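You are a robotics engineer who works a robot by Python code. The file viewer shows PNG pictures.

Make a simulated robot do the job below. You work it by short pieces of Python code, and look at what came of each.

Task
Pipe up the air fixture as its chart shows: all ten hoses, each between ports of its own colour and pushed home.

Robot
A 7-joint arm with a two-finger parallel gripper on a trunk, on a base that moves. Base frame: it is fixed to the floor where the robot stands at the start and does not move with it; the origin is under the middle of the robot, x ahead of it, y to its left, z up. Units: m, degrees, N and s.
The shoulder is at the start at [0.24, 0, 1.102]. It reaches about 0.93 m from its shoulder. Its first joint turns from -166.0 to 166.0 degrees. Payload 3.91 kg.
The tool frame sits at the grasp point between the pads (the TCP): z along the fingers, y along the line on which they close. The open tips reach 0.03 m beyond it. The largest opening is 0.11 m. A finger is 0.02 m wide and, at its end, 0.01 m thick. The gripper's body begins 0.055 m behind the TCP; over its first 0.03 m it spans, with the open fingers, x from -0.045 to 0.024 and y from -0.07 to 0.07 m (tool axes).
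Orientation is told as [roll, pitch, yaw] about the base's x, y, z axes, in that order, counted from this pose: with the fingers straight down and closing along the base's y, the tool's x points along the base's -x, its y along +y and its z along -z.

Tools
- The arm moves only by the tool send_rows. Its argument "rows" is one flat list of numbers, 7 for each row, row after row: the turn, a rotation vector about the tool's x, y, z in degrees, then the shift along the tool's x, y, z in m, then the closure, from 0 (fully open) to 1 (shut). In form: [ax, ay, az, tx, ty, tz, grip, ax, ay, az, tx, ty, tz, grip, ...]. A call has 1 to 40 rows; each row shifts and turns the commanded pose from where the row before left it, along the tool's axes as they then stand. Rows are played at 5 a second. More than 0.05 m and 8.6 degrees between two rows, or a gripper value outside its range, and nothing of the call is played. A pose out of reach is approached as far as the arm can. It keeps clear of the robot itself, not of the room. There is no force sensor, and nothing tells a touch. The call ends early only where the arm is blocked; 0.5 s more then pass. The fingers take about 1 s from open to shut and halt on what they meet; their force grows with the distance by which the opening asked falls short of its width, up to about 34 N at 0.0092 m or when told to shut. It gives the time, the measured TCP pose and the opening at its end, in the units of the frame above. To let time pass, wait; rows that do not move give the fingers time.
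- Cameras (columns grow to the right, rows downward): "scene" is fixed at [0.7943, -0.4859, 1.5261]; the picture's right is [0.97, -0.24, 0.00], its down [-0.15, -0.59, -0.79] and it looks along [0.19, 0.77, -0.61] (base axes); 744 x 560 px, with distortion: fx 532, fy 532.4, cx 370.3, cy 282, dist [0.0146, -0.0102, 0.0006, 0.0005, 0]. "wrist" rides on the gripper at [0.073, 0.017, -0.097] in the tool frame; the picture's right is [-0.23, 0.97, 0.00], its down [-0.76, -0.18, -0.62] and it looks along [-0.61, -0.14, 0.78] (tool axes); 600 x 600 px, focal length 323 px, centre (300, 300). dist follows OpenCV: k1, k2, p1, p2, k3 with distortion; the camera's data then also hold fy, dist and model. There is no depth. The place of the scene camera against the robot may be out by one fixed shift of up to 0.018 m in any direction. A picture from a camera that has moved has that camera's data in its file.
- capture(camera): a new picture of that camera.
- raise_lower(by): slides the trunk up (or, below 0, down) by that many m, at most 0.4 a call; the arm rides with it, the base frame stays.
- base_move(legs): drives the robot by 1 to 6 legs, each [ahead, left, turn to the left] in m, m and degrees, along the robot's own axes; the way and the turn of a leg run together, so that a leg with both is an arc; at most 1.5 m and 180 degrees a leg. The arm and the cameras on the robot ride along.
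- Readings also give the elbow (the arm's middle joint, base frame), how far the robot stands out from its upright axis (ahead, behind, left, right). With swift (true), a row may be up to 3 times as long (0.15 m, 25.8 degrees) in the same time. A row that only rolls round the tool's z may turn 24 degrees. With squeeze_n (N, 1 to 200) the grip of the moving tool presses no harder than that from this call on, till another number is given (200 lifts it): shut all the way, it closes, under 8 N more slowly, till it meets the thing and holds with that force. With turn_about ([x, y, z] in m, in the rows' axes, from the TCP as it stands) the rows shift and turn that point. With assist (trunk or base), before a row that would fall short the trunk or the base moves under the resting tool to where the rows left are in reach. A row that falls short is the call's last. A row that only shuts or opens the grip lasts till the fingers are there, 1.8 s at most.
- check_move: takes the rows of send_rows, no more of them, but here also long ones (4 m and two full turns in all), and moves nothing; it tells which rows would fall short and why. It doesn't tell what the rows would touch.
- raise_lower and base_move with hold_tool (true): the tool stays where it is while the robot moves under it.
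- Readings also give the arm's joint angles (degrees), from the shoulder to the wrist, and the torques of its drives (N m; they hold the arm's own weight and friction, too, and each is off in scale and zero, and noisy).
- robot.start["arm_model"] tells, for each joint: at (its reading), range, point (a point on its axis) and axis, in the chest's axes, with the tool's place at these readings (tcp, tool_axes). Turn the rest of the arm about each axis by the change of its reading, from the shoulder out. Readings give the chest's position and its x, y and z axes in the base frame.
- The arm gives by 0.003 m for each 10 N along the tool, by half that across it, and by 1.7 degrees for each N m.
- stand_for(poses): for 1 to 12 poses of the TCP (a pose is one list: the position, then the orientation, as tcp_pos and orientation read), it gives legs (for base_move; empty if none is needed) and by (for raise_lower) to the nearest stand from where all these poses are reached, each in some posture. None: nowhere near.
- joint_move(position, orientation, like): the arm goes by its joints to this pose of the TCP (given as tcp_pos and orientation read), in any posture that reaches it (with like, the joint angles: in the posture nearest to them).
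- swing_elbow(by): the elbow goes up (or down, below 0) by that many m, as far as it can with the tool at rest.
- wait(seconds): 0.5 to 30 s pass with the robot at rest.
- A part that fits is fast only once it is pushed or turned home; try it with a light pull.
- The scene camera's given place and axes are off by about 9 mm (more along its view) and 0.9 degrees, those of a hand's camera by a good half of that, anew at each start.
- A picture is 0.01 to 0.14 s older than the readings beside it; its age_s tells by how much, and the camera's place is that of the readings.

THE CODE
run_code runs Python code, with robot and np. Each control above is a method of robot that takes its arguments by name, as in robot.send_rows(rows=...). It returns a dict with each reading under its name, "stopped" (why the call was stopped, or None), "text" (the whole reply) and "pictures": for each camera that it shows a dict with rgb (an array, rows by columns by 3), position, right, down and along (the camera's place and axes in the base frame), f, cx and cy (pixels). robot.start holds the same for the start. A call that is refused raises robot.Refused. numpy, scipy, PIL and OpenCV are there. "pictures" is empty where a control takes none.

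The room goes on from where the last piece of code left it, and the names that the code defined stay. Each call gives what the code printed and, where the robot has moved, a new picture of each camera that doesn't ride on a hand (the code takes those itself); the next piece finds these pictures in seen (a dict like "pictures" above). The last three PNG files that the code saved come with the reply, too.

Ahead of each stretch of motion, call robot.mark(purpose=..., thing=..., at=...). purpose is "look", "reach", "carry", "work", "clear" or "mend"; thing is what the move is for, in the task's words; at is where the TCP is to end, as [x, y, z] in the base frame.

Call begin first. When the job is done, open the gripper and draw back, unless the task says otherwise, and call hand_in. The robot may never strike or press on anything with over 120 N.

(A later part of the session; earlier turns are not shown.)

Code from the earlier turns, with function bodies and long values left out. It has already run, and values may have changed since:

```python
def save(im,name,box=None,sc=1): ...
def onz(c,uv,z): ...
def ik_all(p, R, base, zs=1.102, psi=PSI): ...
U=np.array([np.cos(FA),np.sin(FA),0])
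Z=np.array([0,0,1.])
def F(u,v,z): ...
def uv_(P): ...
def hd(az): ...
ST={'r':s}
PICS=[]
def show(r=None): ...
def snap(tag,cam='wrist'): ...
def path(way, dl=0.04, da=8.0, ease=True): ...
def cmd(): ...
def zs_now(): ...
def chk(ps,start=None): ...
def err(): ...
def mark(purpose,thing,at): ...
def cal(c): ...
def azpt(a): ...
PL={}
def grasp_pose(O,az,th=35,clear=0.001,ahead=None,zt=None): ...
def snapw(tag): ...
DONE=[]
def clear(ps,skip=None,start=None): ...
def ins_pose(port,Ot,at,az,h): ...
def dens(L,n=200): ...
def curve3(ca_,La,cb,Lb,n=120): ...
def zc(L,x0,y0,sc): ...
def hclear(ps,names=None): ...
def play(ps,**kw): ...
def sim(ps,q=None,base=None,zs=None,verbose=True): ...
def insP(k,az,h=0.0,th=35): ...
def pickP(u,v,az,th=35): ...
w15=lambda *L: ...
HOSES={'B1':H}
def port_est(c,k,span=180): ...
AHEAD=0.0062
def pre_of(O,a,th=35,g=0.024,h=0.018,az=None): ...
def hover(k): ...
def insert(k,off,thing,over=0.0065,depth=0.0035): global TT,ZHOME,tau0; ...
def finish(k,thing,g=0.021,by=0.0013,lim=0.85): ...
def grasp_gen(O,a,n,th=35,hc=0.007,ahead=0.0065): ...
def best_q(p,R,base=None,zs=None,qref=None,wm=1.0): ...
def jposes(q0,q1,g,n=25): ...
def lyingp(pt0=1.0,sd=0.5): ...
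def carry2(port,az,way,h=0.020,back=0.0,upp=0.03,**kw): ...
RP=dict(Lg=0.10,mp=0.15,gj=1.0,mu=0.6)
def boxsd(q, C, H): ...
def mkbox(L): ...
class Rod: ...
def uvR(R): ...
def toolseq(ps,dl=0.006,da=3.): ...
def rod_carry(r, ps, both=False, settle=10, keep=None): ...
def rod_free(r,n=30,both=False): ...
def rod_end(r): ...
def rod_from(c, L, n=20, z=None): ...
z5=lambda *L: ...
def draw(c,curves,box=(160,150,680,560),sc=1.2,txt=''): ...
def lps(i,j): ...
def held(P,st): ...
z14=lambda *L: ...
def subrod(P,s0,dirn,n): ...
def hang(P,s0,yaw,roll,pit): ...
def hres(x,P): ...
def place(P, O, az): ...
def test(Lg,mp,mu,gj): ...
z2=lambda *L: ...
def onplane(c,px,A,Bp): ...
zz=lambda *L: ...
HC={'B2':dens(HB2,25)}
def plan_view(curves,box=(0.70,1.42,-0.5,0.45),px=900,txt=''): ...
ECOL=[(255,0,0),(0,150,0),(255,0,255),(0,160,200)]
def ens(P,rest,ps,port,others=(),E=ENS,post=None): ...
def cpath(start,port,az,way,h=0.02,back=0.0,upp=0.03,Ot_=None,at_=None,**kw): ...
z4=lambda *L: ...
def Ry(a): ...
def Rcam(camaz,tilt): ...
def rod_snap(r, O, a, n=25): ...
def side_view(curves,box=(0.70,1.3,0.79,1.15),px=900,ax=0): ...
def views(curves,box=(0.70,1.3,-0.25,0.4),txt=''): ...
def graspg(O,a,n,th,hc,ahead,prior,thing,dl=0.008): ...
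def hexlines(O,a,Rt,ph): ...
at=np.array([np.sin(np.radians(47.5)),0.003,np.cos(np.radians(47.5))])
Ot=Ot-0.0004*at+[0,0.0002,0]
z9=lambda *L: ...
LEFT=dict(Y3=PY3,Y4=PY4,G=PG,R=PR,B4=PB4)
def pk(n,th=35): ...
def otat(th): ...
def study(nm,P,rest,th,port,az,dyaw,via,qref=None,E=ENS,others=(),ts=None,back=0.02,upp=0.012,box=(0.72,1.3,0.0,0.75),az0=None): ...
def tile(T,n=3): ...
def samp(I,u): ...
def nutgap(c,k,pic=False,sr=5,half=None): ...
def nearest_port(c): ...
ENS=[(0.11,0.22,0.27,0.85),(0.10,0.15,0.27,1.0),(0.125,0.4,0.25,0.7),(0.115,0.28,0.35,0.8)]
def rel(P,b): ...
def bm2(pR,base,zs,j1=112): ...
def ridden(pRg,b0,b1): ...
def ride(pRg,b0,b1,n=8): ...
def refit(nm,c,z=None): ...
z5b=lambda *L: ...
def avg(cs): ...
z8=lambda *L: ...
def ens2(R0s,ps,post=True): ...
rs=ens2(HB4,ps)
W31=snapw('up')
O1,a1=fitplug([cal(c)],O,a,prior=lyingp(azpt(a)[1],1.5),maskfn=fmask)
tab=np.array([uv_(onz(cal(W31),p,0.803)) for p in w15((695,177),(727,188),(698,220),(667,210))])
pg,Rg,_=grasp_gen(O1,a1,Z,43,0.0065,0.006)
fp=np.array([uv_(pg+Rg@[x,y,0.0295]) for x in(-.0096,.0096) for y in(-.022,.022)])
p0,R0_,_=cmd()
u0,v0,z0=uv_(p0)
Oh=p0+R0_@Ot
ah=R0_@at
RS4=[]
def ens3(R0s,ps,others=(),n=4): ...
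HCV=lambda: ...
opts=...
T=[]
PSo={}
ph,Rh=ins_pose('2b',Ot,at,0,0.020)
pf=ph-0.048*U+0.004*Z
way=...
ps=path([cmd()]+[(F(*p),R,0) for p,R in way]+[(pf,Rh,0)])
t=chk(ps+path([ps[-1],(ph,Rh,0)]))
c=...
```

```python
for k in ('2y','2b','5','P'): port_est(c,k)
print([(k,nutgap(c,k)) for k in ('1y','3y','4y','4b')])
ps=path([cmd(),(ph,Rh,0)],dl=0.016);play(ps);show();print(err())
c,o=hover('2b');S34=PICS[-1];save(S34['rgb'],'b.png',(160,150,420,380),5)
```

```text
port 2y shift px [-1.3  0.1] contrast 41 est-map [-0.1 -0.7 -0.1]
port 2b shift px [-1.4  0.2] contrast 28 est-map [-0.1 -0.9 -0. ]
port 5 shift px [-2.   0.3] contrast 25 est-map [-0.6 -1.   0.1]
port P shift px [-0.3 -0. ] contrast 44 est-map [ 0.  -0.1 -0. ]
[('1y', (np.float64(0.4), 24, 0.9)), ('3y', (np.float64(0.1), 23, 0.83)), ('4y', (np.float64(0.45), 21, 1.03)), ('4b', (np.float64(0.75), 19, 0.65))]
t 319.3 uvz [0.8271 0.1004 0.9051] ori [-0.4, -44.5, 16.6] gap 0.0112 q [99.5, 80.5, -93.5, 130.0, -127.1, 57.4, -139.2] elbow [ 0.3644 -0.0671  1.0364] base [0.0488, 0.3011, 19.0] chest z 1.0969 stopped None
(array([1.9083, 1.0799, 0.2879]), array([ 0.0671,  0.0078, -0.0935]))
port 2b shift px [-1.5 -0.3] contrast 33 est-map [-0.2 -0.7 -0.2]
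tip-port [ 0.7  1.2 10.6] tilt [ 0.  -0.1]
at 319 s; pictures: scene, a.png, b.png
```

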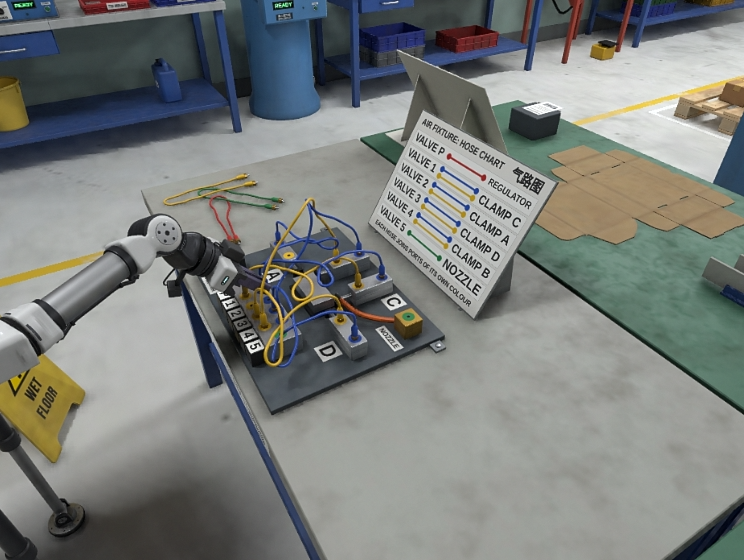

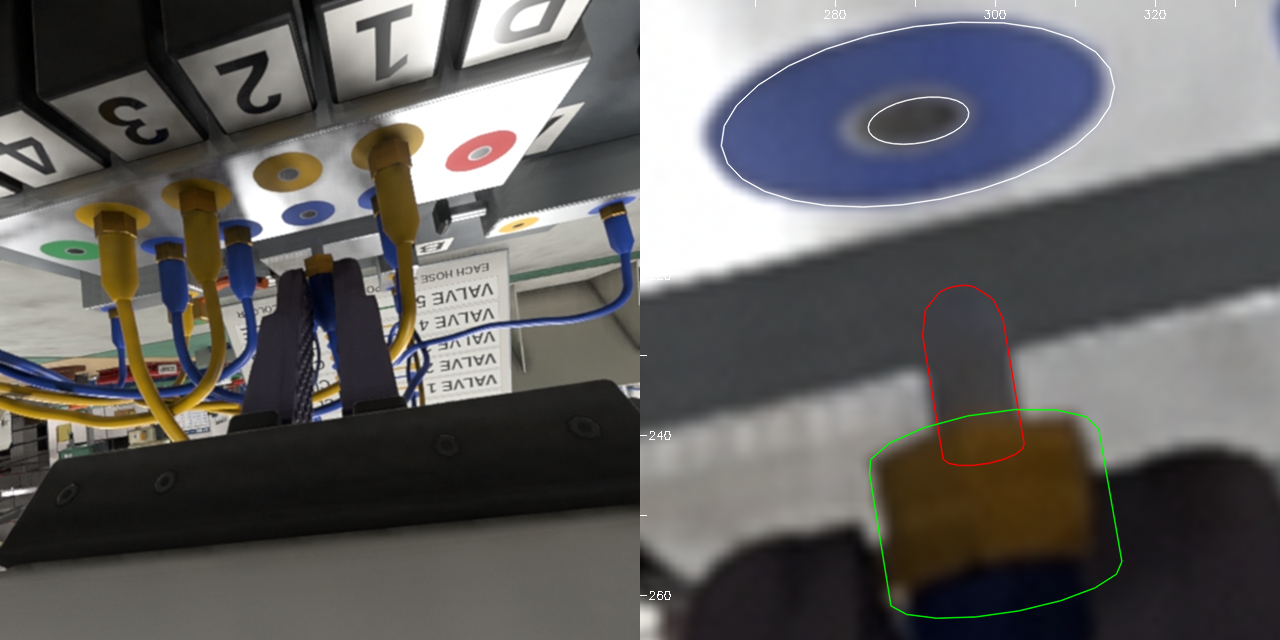

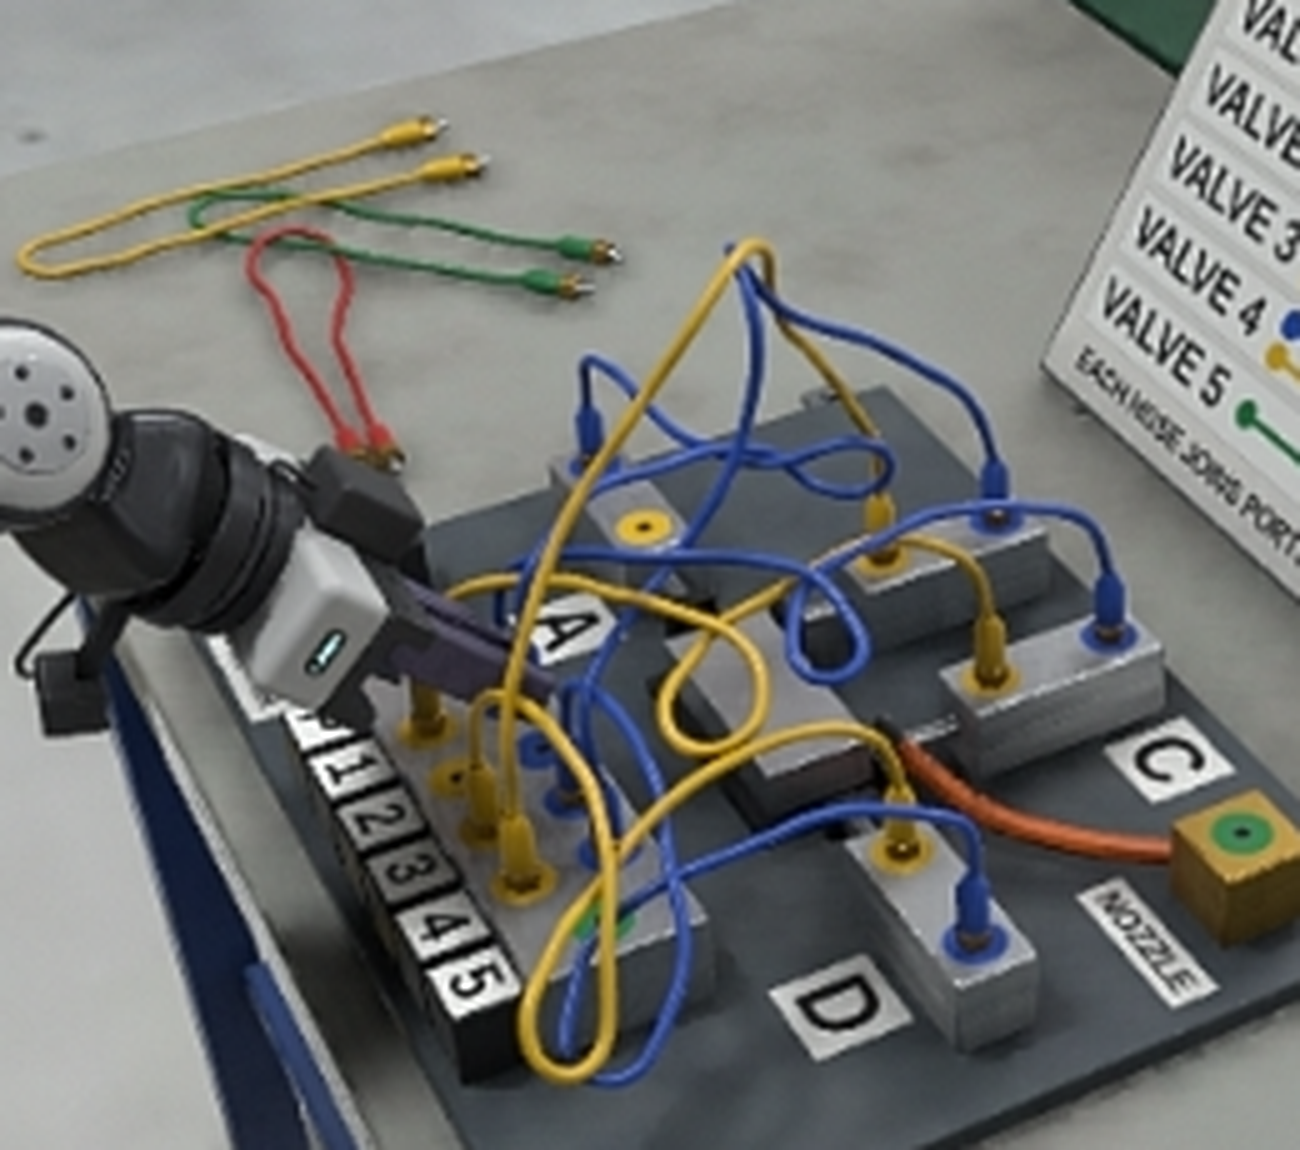

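```python
print([(k,nutgap(c,k)) for k in ('1y','3y','4y','4b','3b')])
ok=insert('2b',o+0.0004*Z,'blue hose plug into valve 2',over=0.007);print(ok,nutgap(PICS[-1],'2b'))
save(PICS[-1]['rgb'],'b.png',None,1.6)
```

```text
[('1y', (np.float64(-1.0), 31, 0.11)), ('3y', (np.float64(-0.05), 29, 0.17)), ('4y', (np.float64(0.0), 25, 0.47)), ('4b', (np.float64(0.45), 22, 0.58)), ('3b', (np.float64(0.25), 24, 0.5))]
enter err [1.2 0.4 2.4] force [-1.   0.1  4.2] seat 7.6 edges [-0.5, -0.1] GAP 7.9 fingers 0.0112
press err [0.1 1.4 7.2] force [ 0.5  1.4 11.7] seat -0.6 edges [-0.6, -0.8] GAP 0.1 fingers 0.0112
True (np.float64(0.15), 17, 0.39)
at 322 s; pictures: scene, a.png, b.png
```

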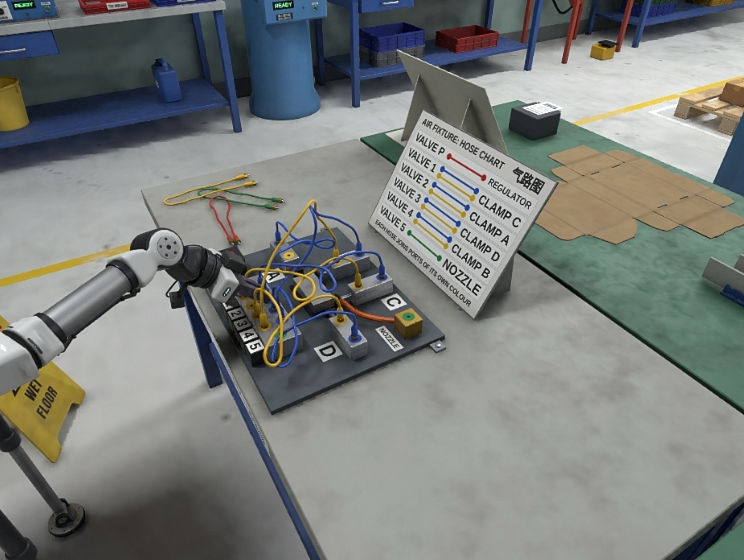

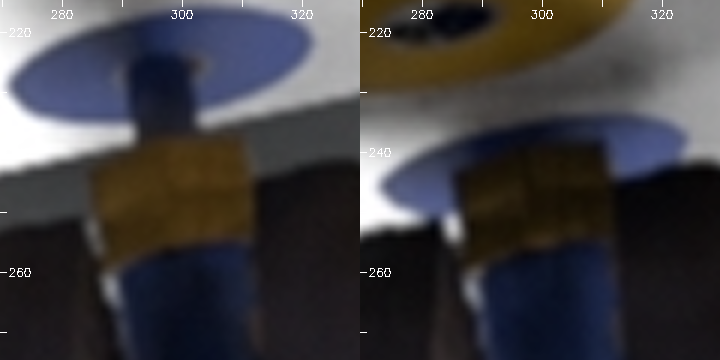

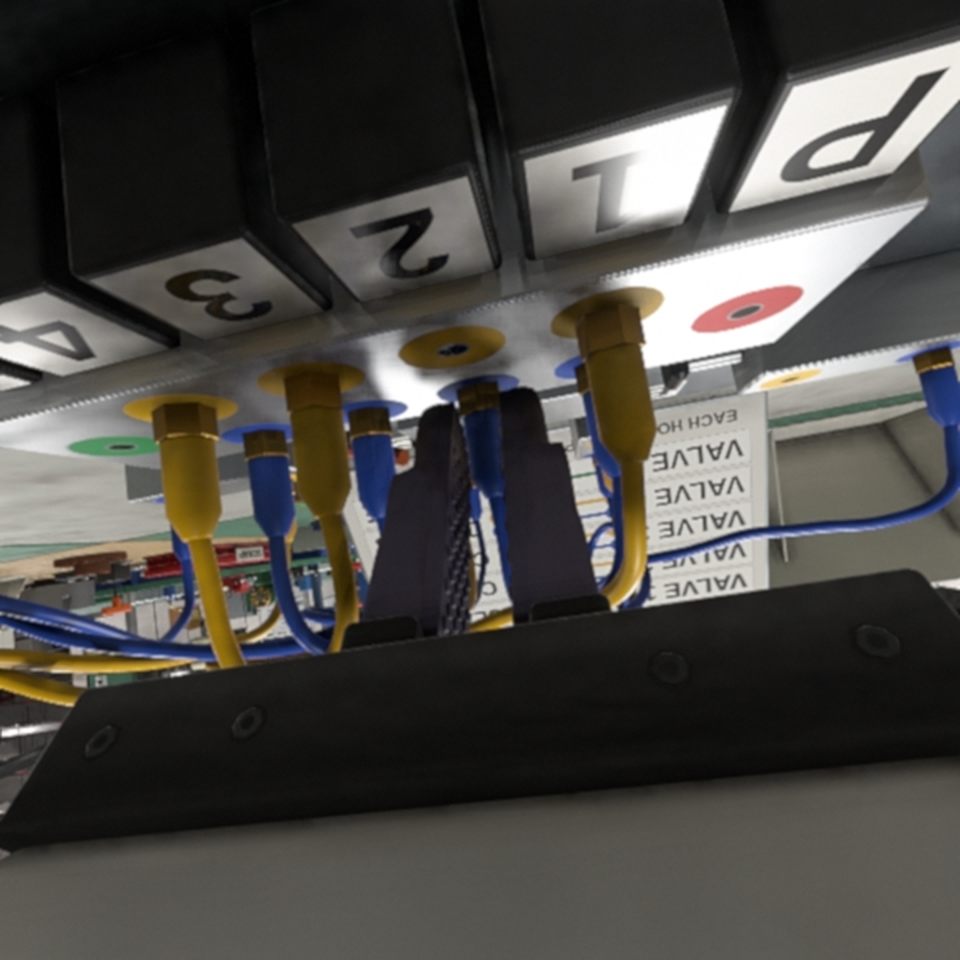

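```python
ok=finish('2b','blue hose plug in valve 2',g=0.018,by=0.002);print(ok,nutgap(PICS[-2],'2b'),nutgap(PICS[-1],'2b'),DONE)
c=PICS[-1];W35=c;save(np.hstack([nutgap(c,k,pic=True,half=30) for k in ('4y','3y','1y','4b','3b','2b')]),'b.png')
S35=snap('s','scene');save(S35['rgb'],'c.png',(150,160,310,270),9)
print({k:(uv_(PL[k][0]).round(3),azpt(PL[k][1])) for k in ('Y4a','Y4b','Ga','Gb')},{k:v.shape for k,v in LEFT.items()})
```

```text
pull err [ 1.   1.3 -1.1] force [ 1.7  1.3 -2.3] seat -0.6 edges [-0.6, -0.6] GAP 0.0 fingers 0.0112
open err [1.  0.3 2.2] force [-0.7 -0.1  1.1] seat 1.6 edges [1.3, 1.1] GAP 0.4 fingers 0.0178
True (np.float64(0.1), 18, 0.38) (np.float64(0.2), 19, 0.54) ['Db', '3b', '4b', 'Bb', 'Dy', '3y', 'Cb', '1b', 'Cy', '1y', 'By', '4y', 'Ab', '2b']
{'Y4a': (array([1.018, 0.659, 0.806]), (np.float64(-8.934302117463341), np.float64(0.0))), 'Y4b': (array([1.011, 0.717, 0.806]), (np.float64(4.246534786423247), np.float64(0.0))), 'Ga': (array([1.019, 0.509, 0.806]), (np.float64(-38.8717058390449), np.float64(0.0))), 'Gb': (array([1.044, 0.528, 0.806]), (np.float64(-41.61703648719977), np.float64(0.0)))} {'Y3': (23, 3), 'Y4': (23, 3), 'G': (23, 3), 'R': (23, 3), 'B4': (23, 3)}
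at 324 s; pictures: scene, a.png, b.png, c.png
```

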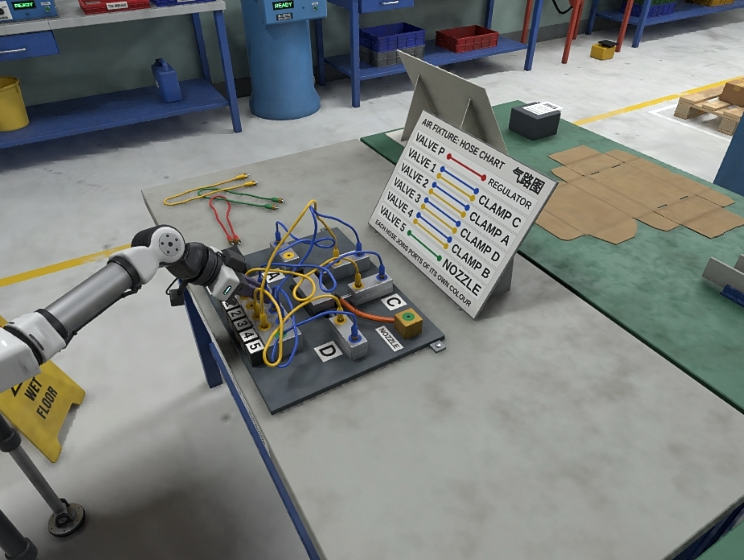

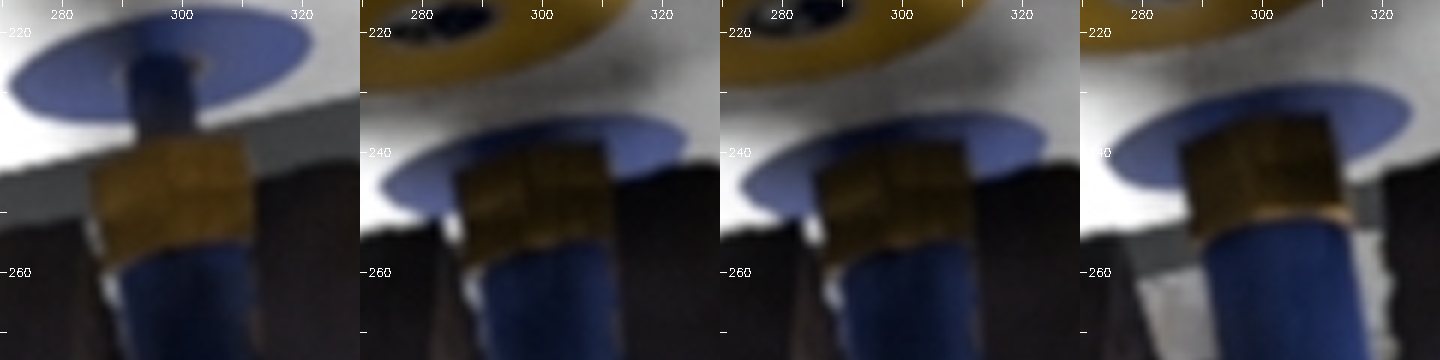

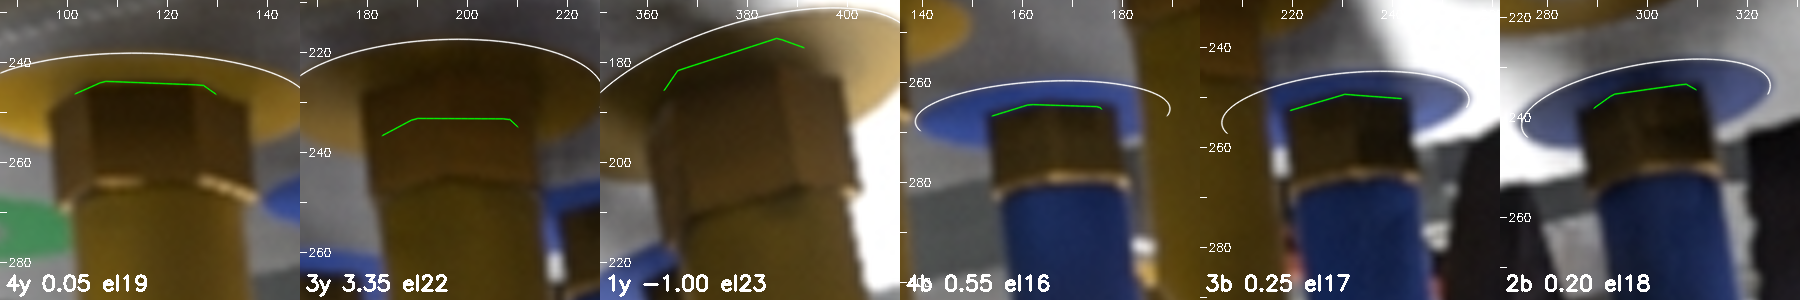

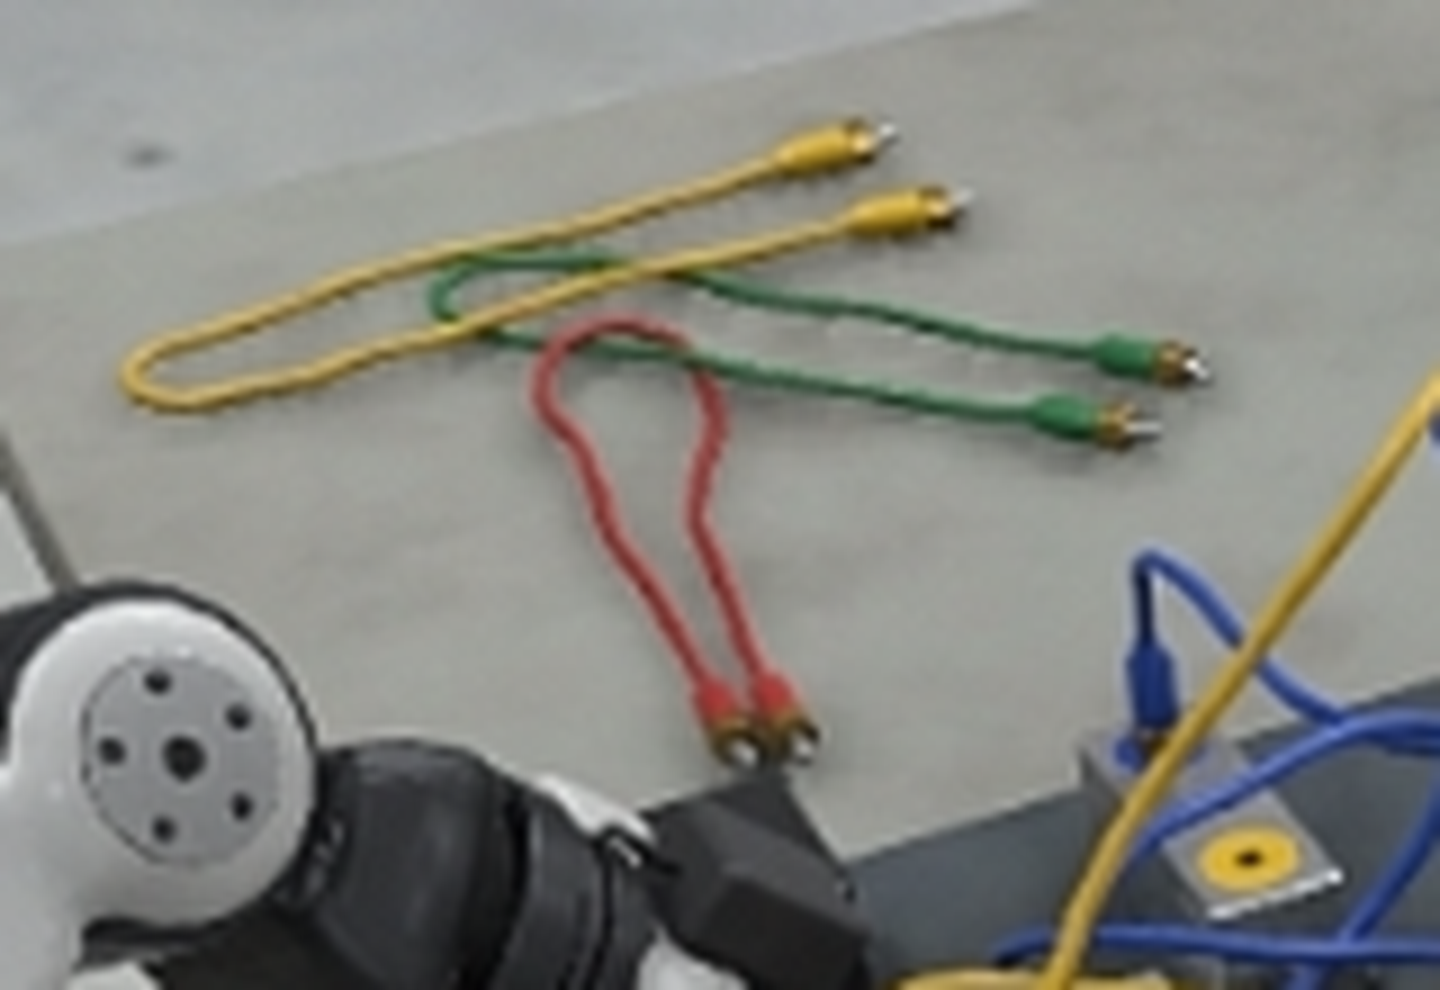

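```python
p0,R0_,g=cmd()
ps=path([cmd(),(p0-0.022*U+0.010*Z,R0_,g),(p0-0.048*U+0.032*Z,R0_,g),(F(0.772,0.125,0.985),Rcam(170,34),0.02),(F(0.785,0.20,1.04),Rcam(150,18),0.024)],dl=0.03)
sim(ps);clear(ps[2:]);t=chk(ps);print(t)
if t.startswith('every'):
    mark('clear','blue hose plug in valve 2',ps[-1][0]);play(ps);show();print(err())
    W36=snapw('up');S36=snap('up','scene');save(W36['rgb'],'a.png',None,1.8);save(S36['rgb'],'b.png',(200,180,400,350),7)
```

```text
n 9 q [ 78. 105. -74. 126. -86.  92. -97.] margin 8 (j4 row 3) maxstep 8 arm clear 162 ('fore', 'box2', 0) elbow [ 0.49 -0.04  1.2 ]
clear {'fing': (27, '1y', 0), 'body': (109, 'box2', 0), 'cam': (136, 'box2', 0), 'wrist': (170, 'box2', 0)} of 7
every row is in reach
t 326.2 uvz [0.784  0.2008 1.04  ] ori [0.0, -18.0, -13.7] gap 0.0238 q [77.8, 104.3, -73.7, 125.7, -86.8, 92.4, -97.1] elbow [ 0.4921 -0.035   1.194 ] base [0.0489, 0.3011, 19.0] chest z 1.096 stopped None
(array([-1.0203,  0.8355,  0.    ]), array([ 0.,  0., -0.]))
at 326 s; pictures: scene, a.png, b.png
```

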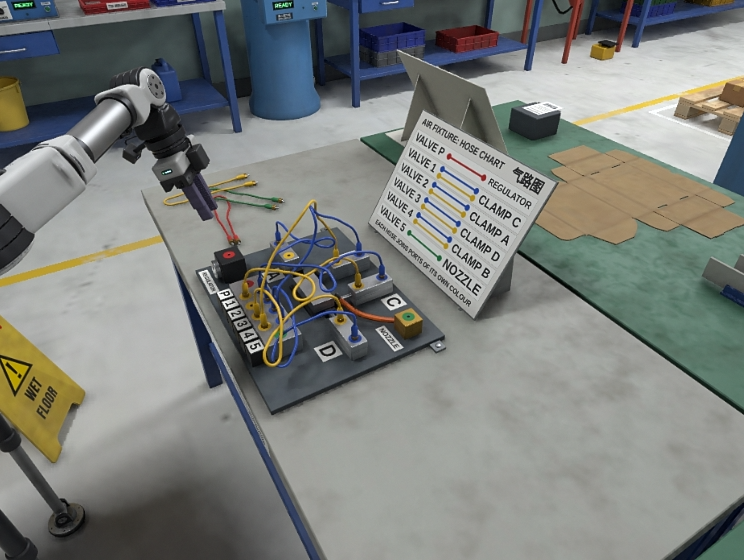

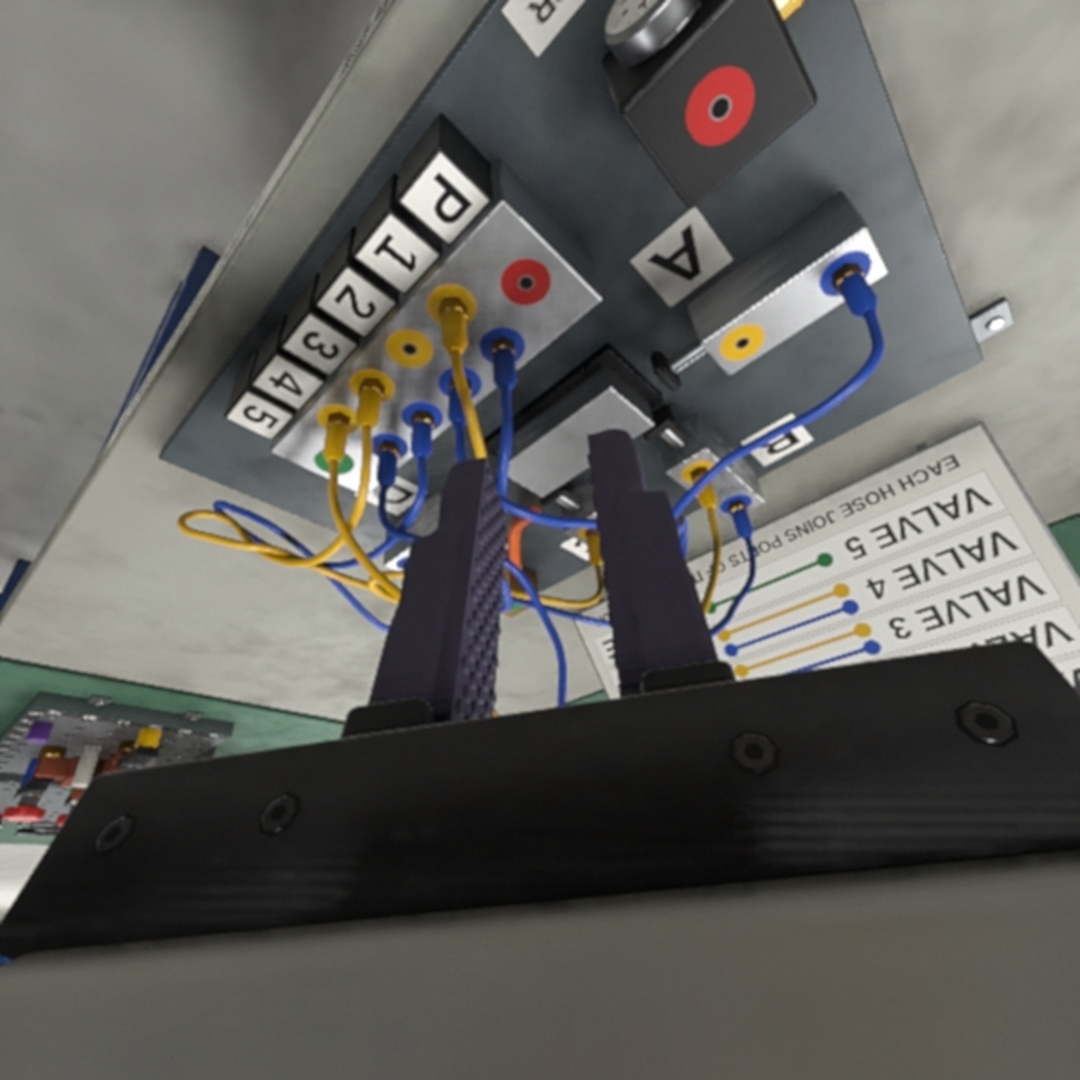

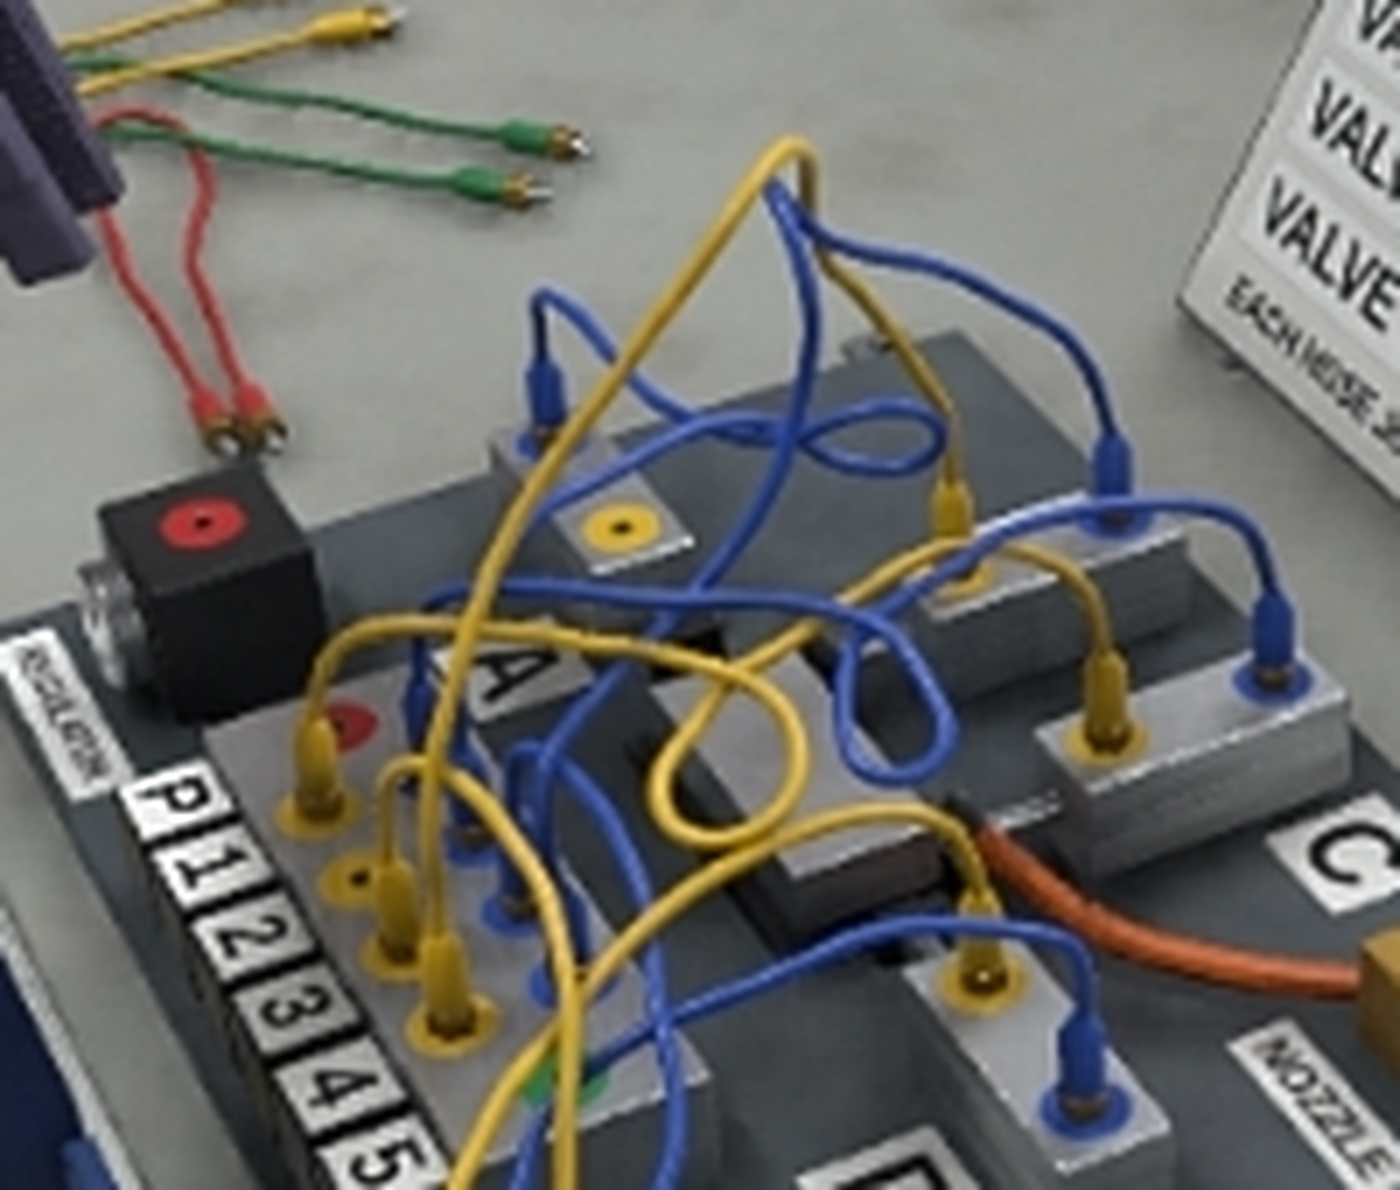

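```python
cW=cal(W36);cS=cal(S36);w18=lambda *L:zc(L,0,0,1.8);s7=lambda *L:zc(L,200,180,7)
C1=curve3(cW,w18((868,315),(878,345),(865,380),(825,410),(770,440),(720,470),(690,500)),cS,s7((543,360),(540,310),(548,292),(570,308),(600,345),(650,395),(700,425),(770,435)))
C2=curve3(cW,w18((460,430),(475,475),(500,505),(540,520),(600,525)),cS,s7((462,720),(470,640),(500,560),(550,510),(620,465),(700,425),(740,417)))
print(np.array([uv_(p) for p in C1[::4]]).round(3));print(np.array([uv_(p) for p in C2[::4]]).round(3))
print(LEFT['Y4'][::2].round(3))
```

```text
[[0.942 0.279 0.881]
 [0.942 0.277 0.897]
 [0.943 0.268 0.91 ]
 [0.939 0.254 0.919]
 [0.94  0.238 0.919]
 [0.94  0.222 0.919]
 [0.941 0.206 0.919]
 [0.942 0.19  0.919]
 [0.951 0.179 0.913]
 [0.961 0.17  0.909]]
[[0.847 0.101 0.892]
 [0.85  0.1   0.904]
 [0.854 0.102 0.917]
 [0.86  0.105 0.928]
 [0.869 0.11  0.935]
 [0.881 0.115 0.938]
 [0.892 0.121 0.938]
 [0.904 0.127 0.937]
 [0.916 0.132 0.936]
 [0.928 0.129 0.935]]
[[1.018 0.659 0.806]
 [0.963 0.663 0.806]
 [0.917 0.663 0.806]
 [0.871 0.66  0.806]
 [0.826 0.653 0.806]
 [0.781 0.653 0.806]
 [0.776 0.69  0.806]
 [0.819 0.706 0.806]
 [0.864 0.715 0.806]
 [0.91  0.712 0.806]
 [0.956 0.712 0.806]
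 [1.011 0.717 0.806]]
at 326 s; pictures: none, as the robot has not moved
```

```python
c1=np.array([uv_(p) for p in C1]);c2=np.array([uv_(p) for p in C2])
mid=np.array([[0.975,0.16,0.905],[0.995,0.145,0.905],[1.015,0.14,0.915],[1.01,0.145,0.935],[0.985,0.145,0.93],[0.955,0.14,0.93]])
HC['B4']=dens(np.vstack([c1,mid,c2[::-1]]),25);HOSES['B4']=np.array([F(*p) for p in HC['B4']])
PY=LEFT['Y4'];PYb=PY[::-1].copy()
def studyY(nm,P,th,port,az,way,back,upp,others=(),E=ENS,box=(0.72,1.25,0.05,0.78),txt=''):
    O,a=PL[nm];az0=azpt(a)[0];st=grasp_pose(O,az0,th,0.0008,ahead=AHEAD);qg=best_q(*st);u0,v0,_=uv_(st[0]);o_,a_=otat(th)
    ps=cpath(st,port,az,[((u0,v0,0.868),Rcam(az0+4,th-86))]+way,Ot_=o_,at_=a_,back=back,upp=upp);print(nm,port,az,'q0',qg.round(),end=' ');sim(ps,qg)
    rs=ens(P,P,[(st[0],st[1],0)]+ps,port,others,E)
    return plan_view(HCV()+[(LEFT['G'],(120,200,120)),(LEFT['R'],(255,150,150))]+[(r.nodes(),c_) for r,c_ in zip(rs,ECOL)],box=box,px=800,txt=txt),rs,ps
import time;t0=time.time();T=[];RES={}
for nm,P in (('Y4a',PY),('Y4b',PYb)):
  for az in (0,-30):
    way=[((0.98,0.68,1.05),Rcam(35,-28)),((0.98,0.67,1.24),Rcam(90,-3)),((1.03,0.52,1.25),Rcam(140,14)),((1.0,0.42,1.12),Rcam(160+az*0.5,24)),((0.90,0.30,0.98),Rcam(175+az,32))]
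    im,r_,ps=studyY(nm,P,35,'Ay',az,way,0.04,0.008,others=[HC['B4']],txt='%s %d'%(nm,az));T.append(im);RES[nm,az]=(r_,ps)
print(time.time()-t0);save(tile(T,2),'a.png')
```

```text
Y4a Ay 0 q0 [  -7.   93. -118.   73. -137.   74.  111.] SHORT 0.303 n 36 q [  64.  114. -110.  116. -113.   44. -109.] margin -16 (j4 row 12) maxstep 32 arm clear 121 ('fore', 'box0', 0) elbow [0.56 0.01 1.23]
    (array([1.135, 0.42 , 0.805]), 7, 0) top 0.91
    (array([1.159, 0.368, 0.806]), -7, 0) top 0.91
    (array([1.096, 0.409, 0.805]), 80, -4) top 0.92
    (array([1.121, 0.433, 0.805]), 11, 0) top 0.91
Y4a Ay -30 q0 [  -7.   93. -118.   73. -137.   74.  111.] SHORT 0.35 n 35 q [   3.   88. -110.    2.  -91.   61. -142.] margin -16 (j4 row 22) maxstep 31 arm clear 121 ('fore', 'box0', 0) elbow [0.73 0.32 1.07]
    (array([1.068, 0.395, 0.805]), 82, -6) top 0.91
    (array([1.057, 0.403, 0.805]), 82, -6) top 0.91
    (array([1.081, 0.391, 0.805]), 83, -7) top 0.92
    (array([1.093, 0.405, 0.805]), 78, -5) top 0.92
Y4b Ay 0 q0 [  -8.   93. -118.   73. -140.   65.  105.] SHORT 0.841 n 35 q [  -3.  124. -147.    2.  -36.  115. -172.] margin -16 (j4 row 26) maxstep 69 arm clear 121 ('fore', 'box0', 0) elbow [0.68 0.34 1.27]
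    (array([1.109, 0.441, 0.805]), 75, -5) top 0.92
    (array([1.102, 0.464, 0.805]), 75, -2) top 0.91
    (array([1.108, 0.426, 0.805]), 76, -6) top 0.92
    (array([1.112, 0.435, 0.805]), 75, -6) top 0.92
Y4b Ay -30 q0 [  -8.   93. -118.   73. -140.   65.  105.] SHORT 0.329 n 34 q [   3.   88. -101.    2.  -99.   61. -142.] margin -16 (j4 row 21) maxstep 33 arm clear 122 ('fore', 'box0', 0) elbow [0.73 0.32 1.07]
    (array([1.104, 0.432, 0.805]), 76, -7) top 0.92
    (array([1.1  , 0.45 , 0.805]), 74, -5) top 0.92
    (array([1.105, 0.417, 0.805]), 76, -7) top 0.92
    (array([1.109, 0.428, 0.805]), 75, -7) top 0.92
77.02202248573303
at 326 s; pictures: a.png
```

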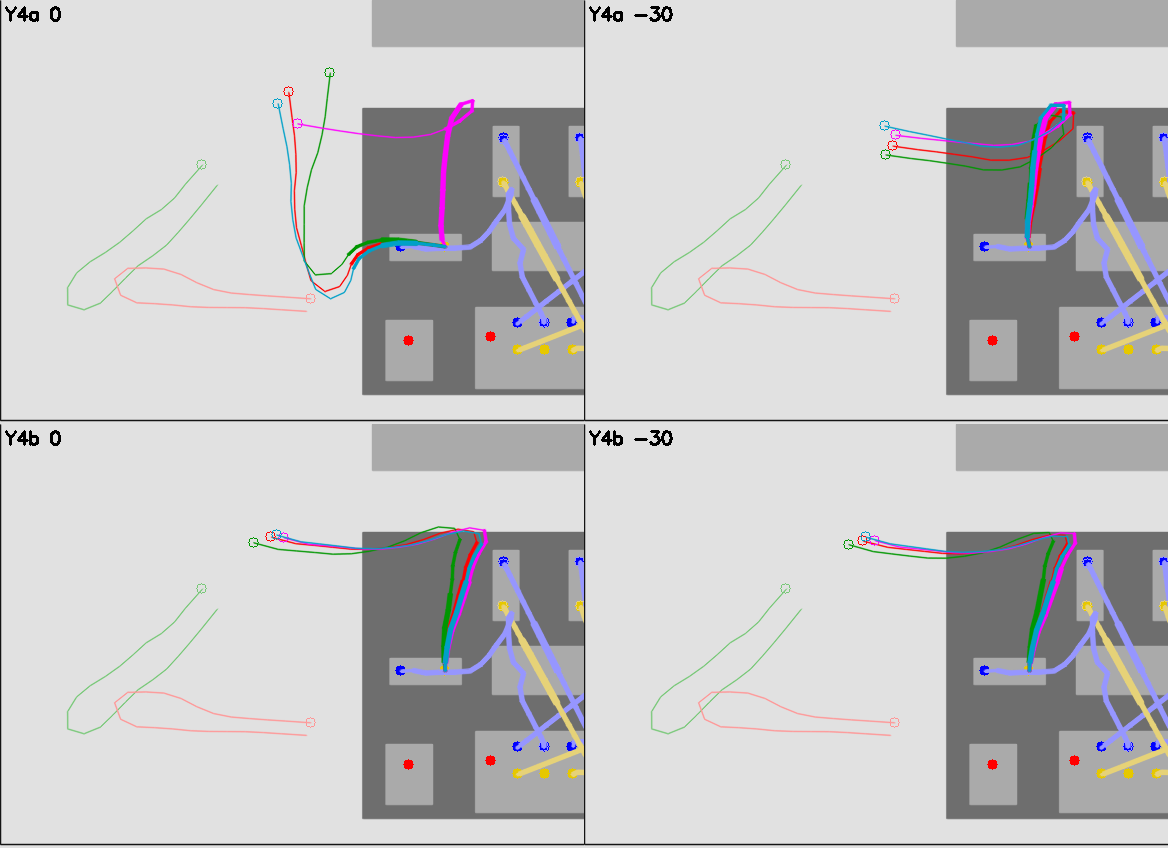

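```python
O,a=PL['Y4b'];st=grasp_pose(O,4,38,0.0008,ahead=AHEAD);o_,a_=otat(38)
wayY=[((1.01,0.70,1.03),Rcam(10,-52)),((1.02,0.67,1.21),Rcam(22,-52)),((0.97,0.59,1.27),Rcam(60,-36)),((0.95,0.49,1.255),Rcam(115,-5)),((0.99,0.43,1.14),Rcam(150,20)),((0.90,0.30,0.98),Rcam(163,33))]
Q,EL=ik_all(st[0],st[1],ST['r']['robot x, y, heading'],zs_now());m=(Q[:,2]<0)&(Q[:,5]>0)&(Q[:,1]>0)&(EL[:,2]>0.97)
for q,e in list(zip(Q[m],EL[m]))[::max(1,m.sum()//8)]: print(q.round(),uv_(e).round(2))
im,r_,psY=studyY('Y4b',PYb,38,'Ay',-12,wayY,0.04,0.008,others=[HC['B4']],txt='b')
clear(psY[3:]);hclear(psY)
r=Rod(PYb,PYb);r.done=list(DONE);rod_free(r,3);K=[];rod_carry(r,[(st[0],st[1],0)]+psY,keep=K,settle=2);print(len(K),len(psY))
print(np.array([k[-1] for k in K[::max(1,len(K)//36)]]).round(3))
save(im,'a.png')
```

```text
[ -20.  106. -144.   72. -118.   50.  115.] [0.69 0.44 1.17]
[ -18.  104. -140.   72. -121.   52.  113.] [0.7  0.43 1.16]
[ -15.  103. -135.   72. -124.   55.  111.] [0.7  0.42 1.15]
[ -13.  100. -131.   72. -127.   57.  109.] [0.71 0.41 1.14]
[ -12.   98. -126.   72. -130.   59.  107.] [0.71 0.4  1.13]
[ -10.   96. -122.   72. -133.   61.  105.] [0.72 0.39 1.11]
[  -8.   93. -118.   72. -136.   64.  103.] [0.72 0.39 1.1 ]
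[  -7.   90. -114.   72. -139.   66.  100.] [0.72 0.38 1.08]
[  -6.   88. -110.   72. -142.   67.   98.] [0.72 0.37 1.07]
[  -5.   85. -106.   72. -145.   69.   95.] [0.72 0.37 1.05]
[  -4.   82. -102.   72. -148.   71.   93.] [0.72 0.36 1.04]
[  -4.   79.  -98.   72. -151.   72.   90.] [0.72 0.36 1.02]
[  -4.   76.  -94.   72. -154.   74.   87.] [0.71 0.36 1.01]
[  -4.   73.  -90.   72. -158.   75.   84.] [0.71 0.36 0.99]
[  -4.   70.  -86.   72. -161.   76.   82.] [0.71 0.36 0.98]
Y4b Ay -12 q0 [  -8.   93. -118.   72. -136.   63.  102.] n 39 q [  61.  114. -111.  118. -121.   53.  -90.] margin 0 (j6 row 21) maxstep 14 arm clear 131 ('fore', 'box0', 0) elbow [0.58 0.02 1.23]
    (array([0.999, 0.415, 0.805]), 105, -8) top 0.92
    (array([0.976, 0.443, 0.805]), 109, -4) top 0.92
    (array([1.027, 0.388, 0.805]), 98, -10) top 0.92
    (array([1.014, 0.395, 0.805]), 98, -14) top 0.94
clear {'fing': (24, 'box4', 35), 'body': (57, '1b', 35), 'cam': (45, 'box3', 35), 'wrist': (101, 'box3', 35)} of 36
hose clear {'B2': (95, 'body', 38, [0.92, 0.07, 0.98]), 'Y2': (114, 'body', 37, [0.81, 0.06, 0.91]), 'B1': (111, 'body', 38, [0.85, 0.06, 0.9]), 'B3': (45, 'body', 38, [0.85, 0.13, 0.92]), 'Y1': (54, 'body', 37, [0.81, 0.13, 0.91]), 'Y3': (89, 'body', 38, [0.91, 0.09, 1.01]), 'B4': (10, 'fing', 38, [0.94, 0.25, 0.92])}
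210 39
[[1.018 0.659 0.806]
 [1.018 0.659 0.806]
 [1.02  0.659 0.806]
 [1.028 0.659 0.805]
 [1.041 0.655 0.805]
 [1.059 0.649 0.805]
 [1.076 0.641 0.805]
 [1.087 0.636 0.805]
 [1.093 0.633 0.805]
 [1.096 0.632 0.805]
 [1.097 0.631 0.805]
 [1.098 0.631 0.806]
 [1.099 0.63  0.807]
 [1.099 0.629 0.808]
 [1.096 0.628 0.809]
 [1.078 0.625 0.81 ]
 [1.047 0.615 0.81 ]
 [1.009 0.595 0.811]
 [0.972 0.564 0.811]
 [0.957 0.532 0.815]
 [0.956 0.502 0.817]
 [0.961 0.474 0.818]
 [0.971 0.449 0.819]
 [0.984 0.428 0.82 ]
 [1.    0.411 0.817]
 [1.015 0.405 0.811]
 [1.017 0.405 0.811]
 [1.018 0.405 0.81 ]
 [1.019 0.405 0.81 ]
 [1.02  0.405 0.81 ]
 [1.02  0.404 0.81 ]
 [1.02  0.404 0.809]
 [1.019 0.404 0.809]
 [1.016 0.405 0.809]
 [1.012 0.407 0.808]
 [1.008 0.41  0.807]
 [1.004 0.414 0.806]
 [1.002 0.416 0.805]
 [1.002 0.417 0.805]
 [1.001 0.417 0.805]
 [1.001 0.417 0.805]
 [1.001 0.417 0.805]]
at 326 s; pictures: a.png
```

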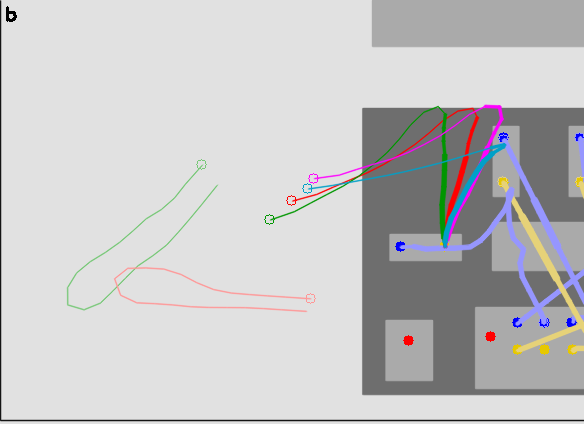

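```python
b0=ST['r']['robot x, y, heading'];z0_=zs_now();print(z0_)
tests={'2y':insP('2y',0,0.0,45),'2yf':(insP('2y',0,0.02,45)[0]-0.03*U,insP('2y',0,0.02,45)[1]),'Ay':insP('Ay',-12,0,38),'P':insP('P',-40,0,45),'P90':insP('P',-90,0,45),'R':insP('R',-60,0,45),'Ga':pickP(1.016,0.5075,-47,40),'Ra':pickP(0.861,0.397,-85,50),'Yf':pickP(1.10,0.43,75,48),'5':insP('5',10,0,40),'hi1':(F(1.0,0.63,1.31),Rcam(45,-38)),'hi2':(F(0.99,0.53,1.30),Rcam(100,-8)),'hi3':(F(1.04,0.46,1.23),Rcam(145,18))}
for dz in (0,0.06,0.12,0.18):
    print(dz,{k:bm2(v,b0,z0_+dz) for k,v in tests.items()})
```

```text
1.096
0 {'2y': 11, '2yf': 6, 'Ay': 29, 'P': 11, 'P90': 13, 'R': 13, 'Ga': 25, 'Ra': 18, 'Yf': 23, '5': 2, 'hi1': 16, 'hi2': -9, 'hi3': -9}
0.06 {'2y': 14, '2yf': 9, 'Ay': 28, 'P': 14, 'P90': 16, 'R': 17, 'Ga': 26, 'Ra': 19, 'Yf': 15, '5': 21, 'hi1': 22, 'hi2': -9, 'hi3': 11}
0.12 {'2y': 14, '2yf': 12, 'Ay': 21, 'P': 15, 'P90': 19, 'R': 20, 'Ga': 29, 'Ra': 20, 'Yf': -9, '5': 23, 'hi1': 26, 'hi2': 3, 'hi3': 14}
0.18 {'2y': 10, '2yf': 8, 'Ay': 14, 'P': 9, 'P90': 19, 'R': 18, 'Ga': 17, 'Ra': 21, 'Yf': -9, '5': 23, 'hi1': 30, 'hi2': 13, 'hi3': 18}
at 326 s; pictures: none, as the robot has not moved
```

```python
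O,a=PL['Y4b'];pre=pre_of(O,a,th=38,h=0.02);pA=pre[0]+0.075*Z-0.045*hd(4);RA=Rcam(4,-44)
qA=best_q(pA,RA,qref=[-8,93,-118,72,-136,63,102]);print(qA.round(),uv_(pA))
jp=jposes(ST['r']['joint angles'],qA,0.024);clear(jp);hclear(jp);print(np.array([uv_(p) for p,_,_ in jp[::3]]).round(2))
psr=path([cmd(),(F(0.85,0.42,1.06),Rcam(85,-12),0.024),(pA,RA,0.024),pre],dl=0.05);sim(psr);print(chk(psr))
```

```text
[  -2.   95.  -99.   82. -129.   78.   90.] [0.9308 0.7109 0.921 ]
clear {'fing': (92, 'box0', 23), 'body': (132, 'box0', 23), 'cam': (218, 'box3', 2), 'wrist': (175, 'box0', 23)} of 24
hose clear {'B2': (160, 'fing', 0, [0.89, 0.06, 0.96]), 'Y2': (154, 'fing', 0, [0.82, 0.06, 0.92]), 'B1': (166, 'fing', 0, [0.85, 0.06, 0.91]), 'B3': (112, 'fing', 0, [0.86, 0.12, 0.93]), 'Y1': (107, 'fing', 0, [0.82, 0.12, 0.93]), 'Y3': (133, 'fing', 0, [0.88, 0.07, 0.99]), 'B4': (92, 'fing', 6, [0.94, 0.26, 0.92])}
[[0.8  0.21 1.04]
 [0.85 0.26 1.03]
 [0.89 0.31 1.02]
 [0.92 0.37 1.  ]
 [0.94 0.44 0.98]
 [0.96 0.51 0.97]
 [0.96 0.59 0.95]
 [0.94 0.66 0.93]]
n 23 q [ -11.  100. -125.   73. -128.   60.  106.] margin 7 (j2 row 16) maxstep 12 arm clear 126 ('fore', 'box0', 22) elbow [0.71 0.4  1.14]
every row is in reach
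at 326 s; pictures: scene
```

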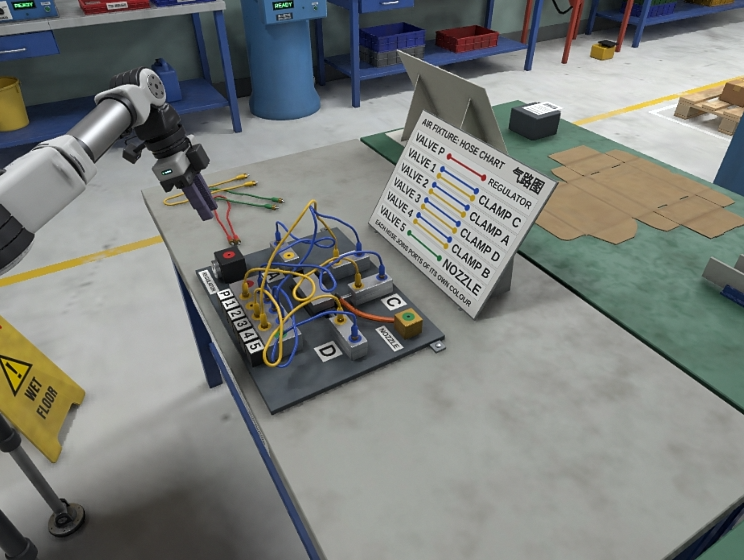

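```python
pM,RM=F(0.865,0.60,0.985),Rcam(36,-32)
ps1=path([cmd(),(F(0.825,0.39,1.05),Rcam(92,-8),0.024),(pM,RM,0.024)],dl=0.05);ps2=path([(pM,RM,0.024),(pre[0]+0.05*Z-0.035*hd(4),Rcam(6,-48),0.024),pre],dl=0.04)
sim(ps1+ps2);t=chk(ps1+ps2);print(t)
if t.startswith('every'):
    mark('reach','last yellow hose plug',pre[0]);play(ps1);W37=snapw('way');S37=snap('way','scene');play(ps2);show();print(err());c=snapw('pre');W38=c
    save(W37['rgb'],'a.png',(0,0,600,420),3);save(c['rgb'],'b.png',None,1.5)
```

```text
n 25 q [  -8.   95. -118.   73. -134.   64.  102.] margin 11 (j2 row 15) maxstep 14 arm clear 126 ('fore', 'box0', 24) elbow [0.72 0.38 1.11]
every row is in reach
t 332.1 uvz [0.9755 0.7144 0.8463] ori [-0.2, 52.1, -159.7] gap 0.0238 q [-6.1, 92.1, -112.9, 72.7, -137.5, 66.1, 99.0] elbow [0.7226 0.378  1.0979] base [0.0489, 0.3011, 19.0] chest z 1.0971 stopped None
(array([-0.1198,  0.3356,  0.2731]), array([0.0056, 0.1003, 0.1514]))
at 332 s; pictures: scene, a.png, b.png
```

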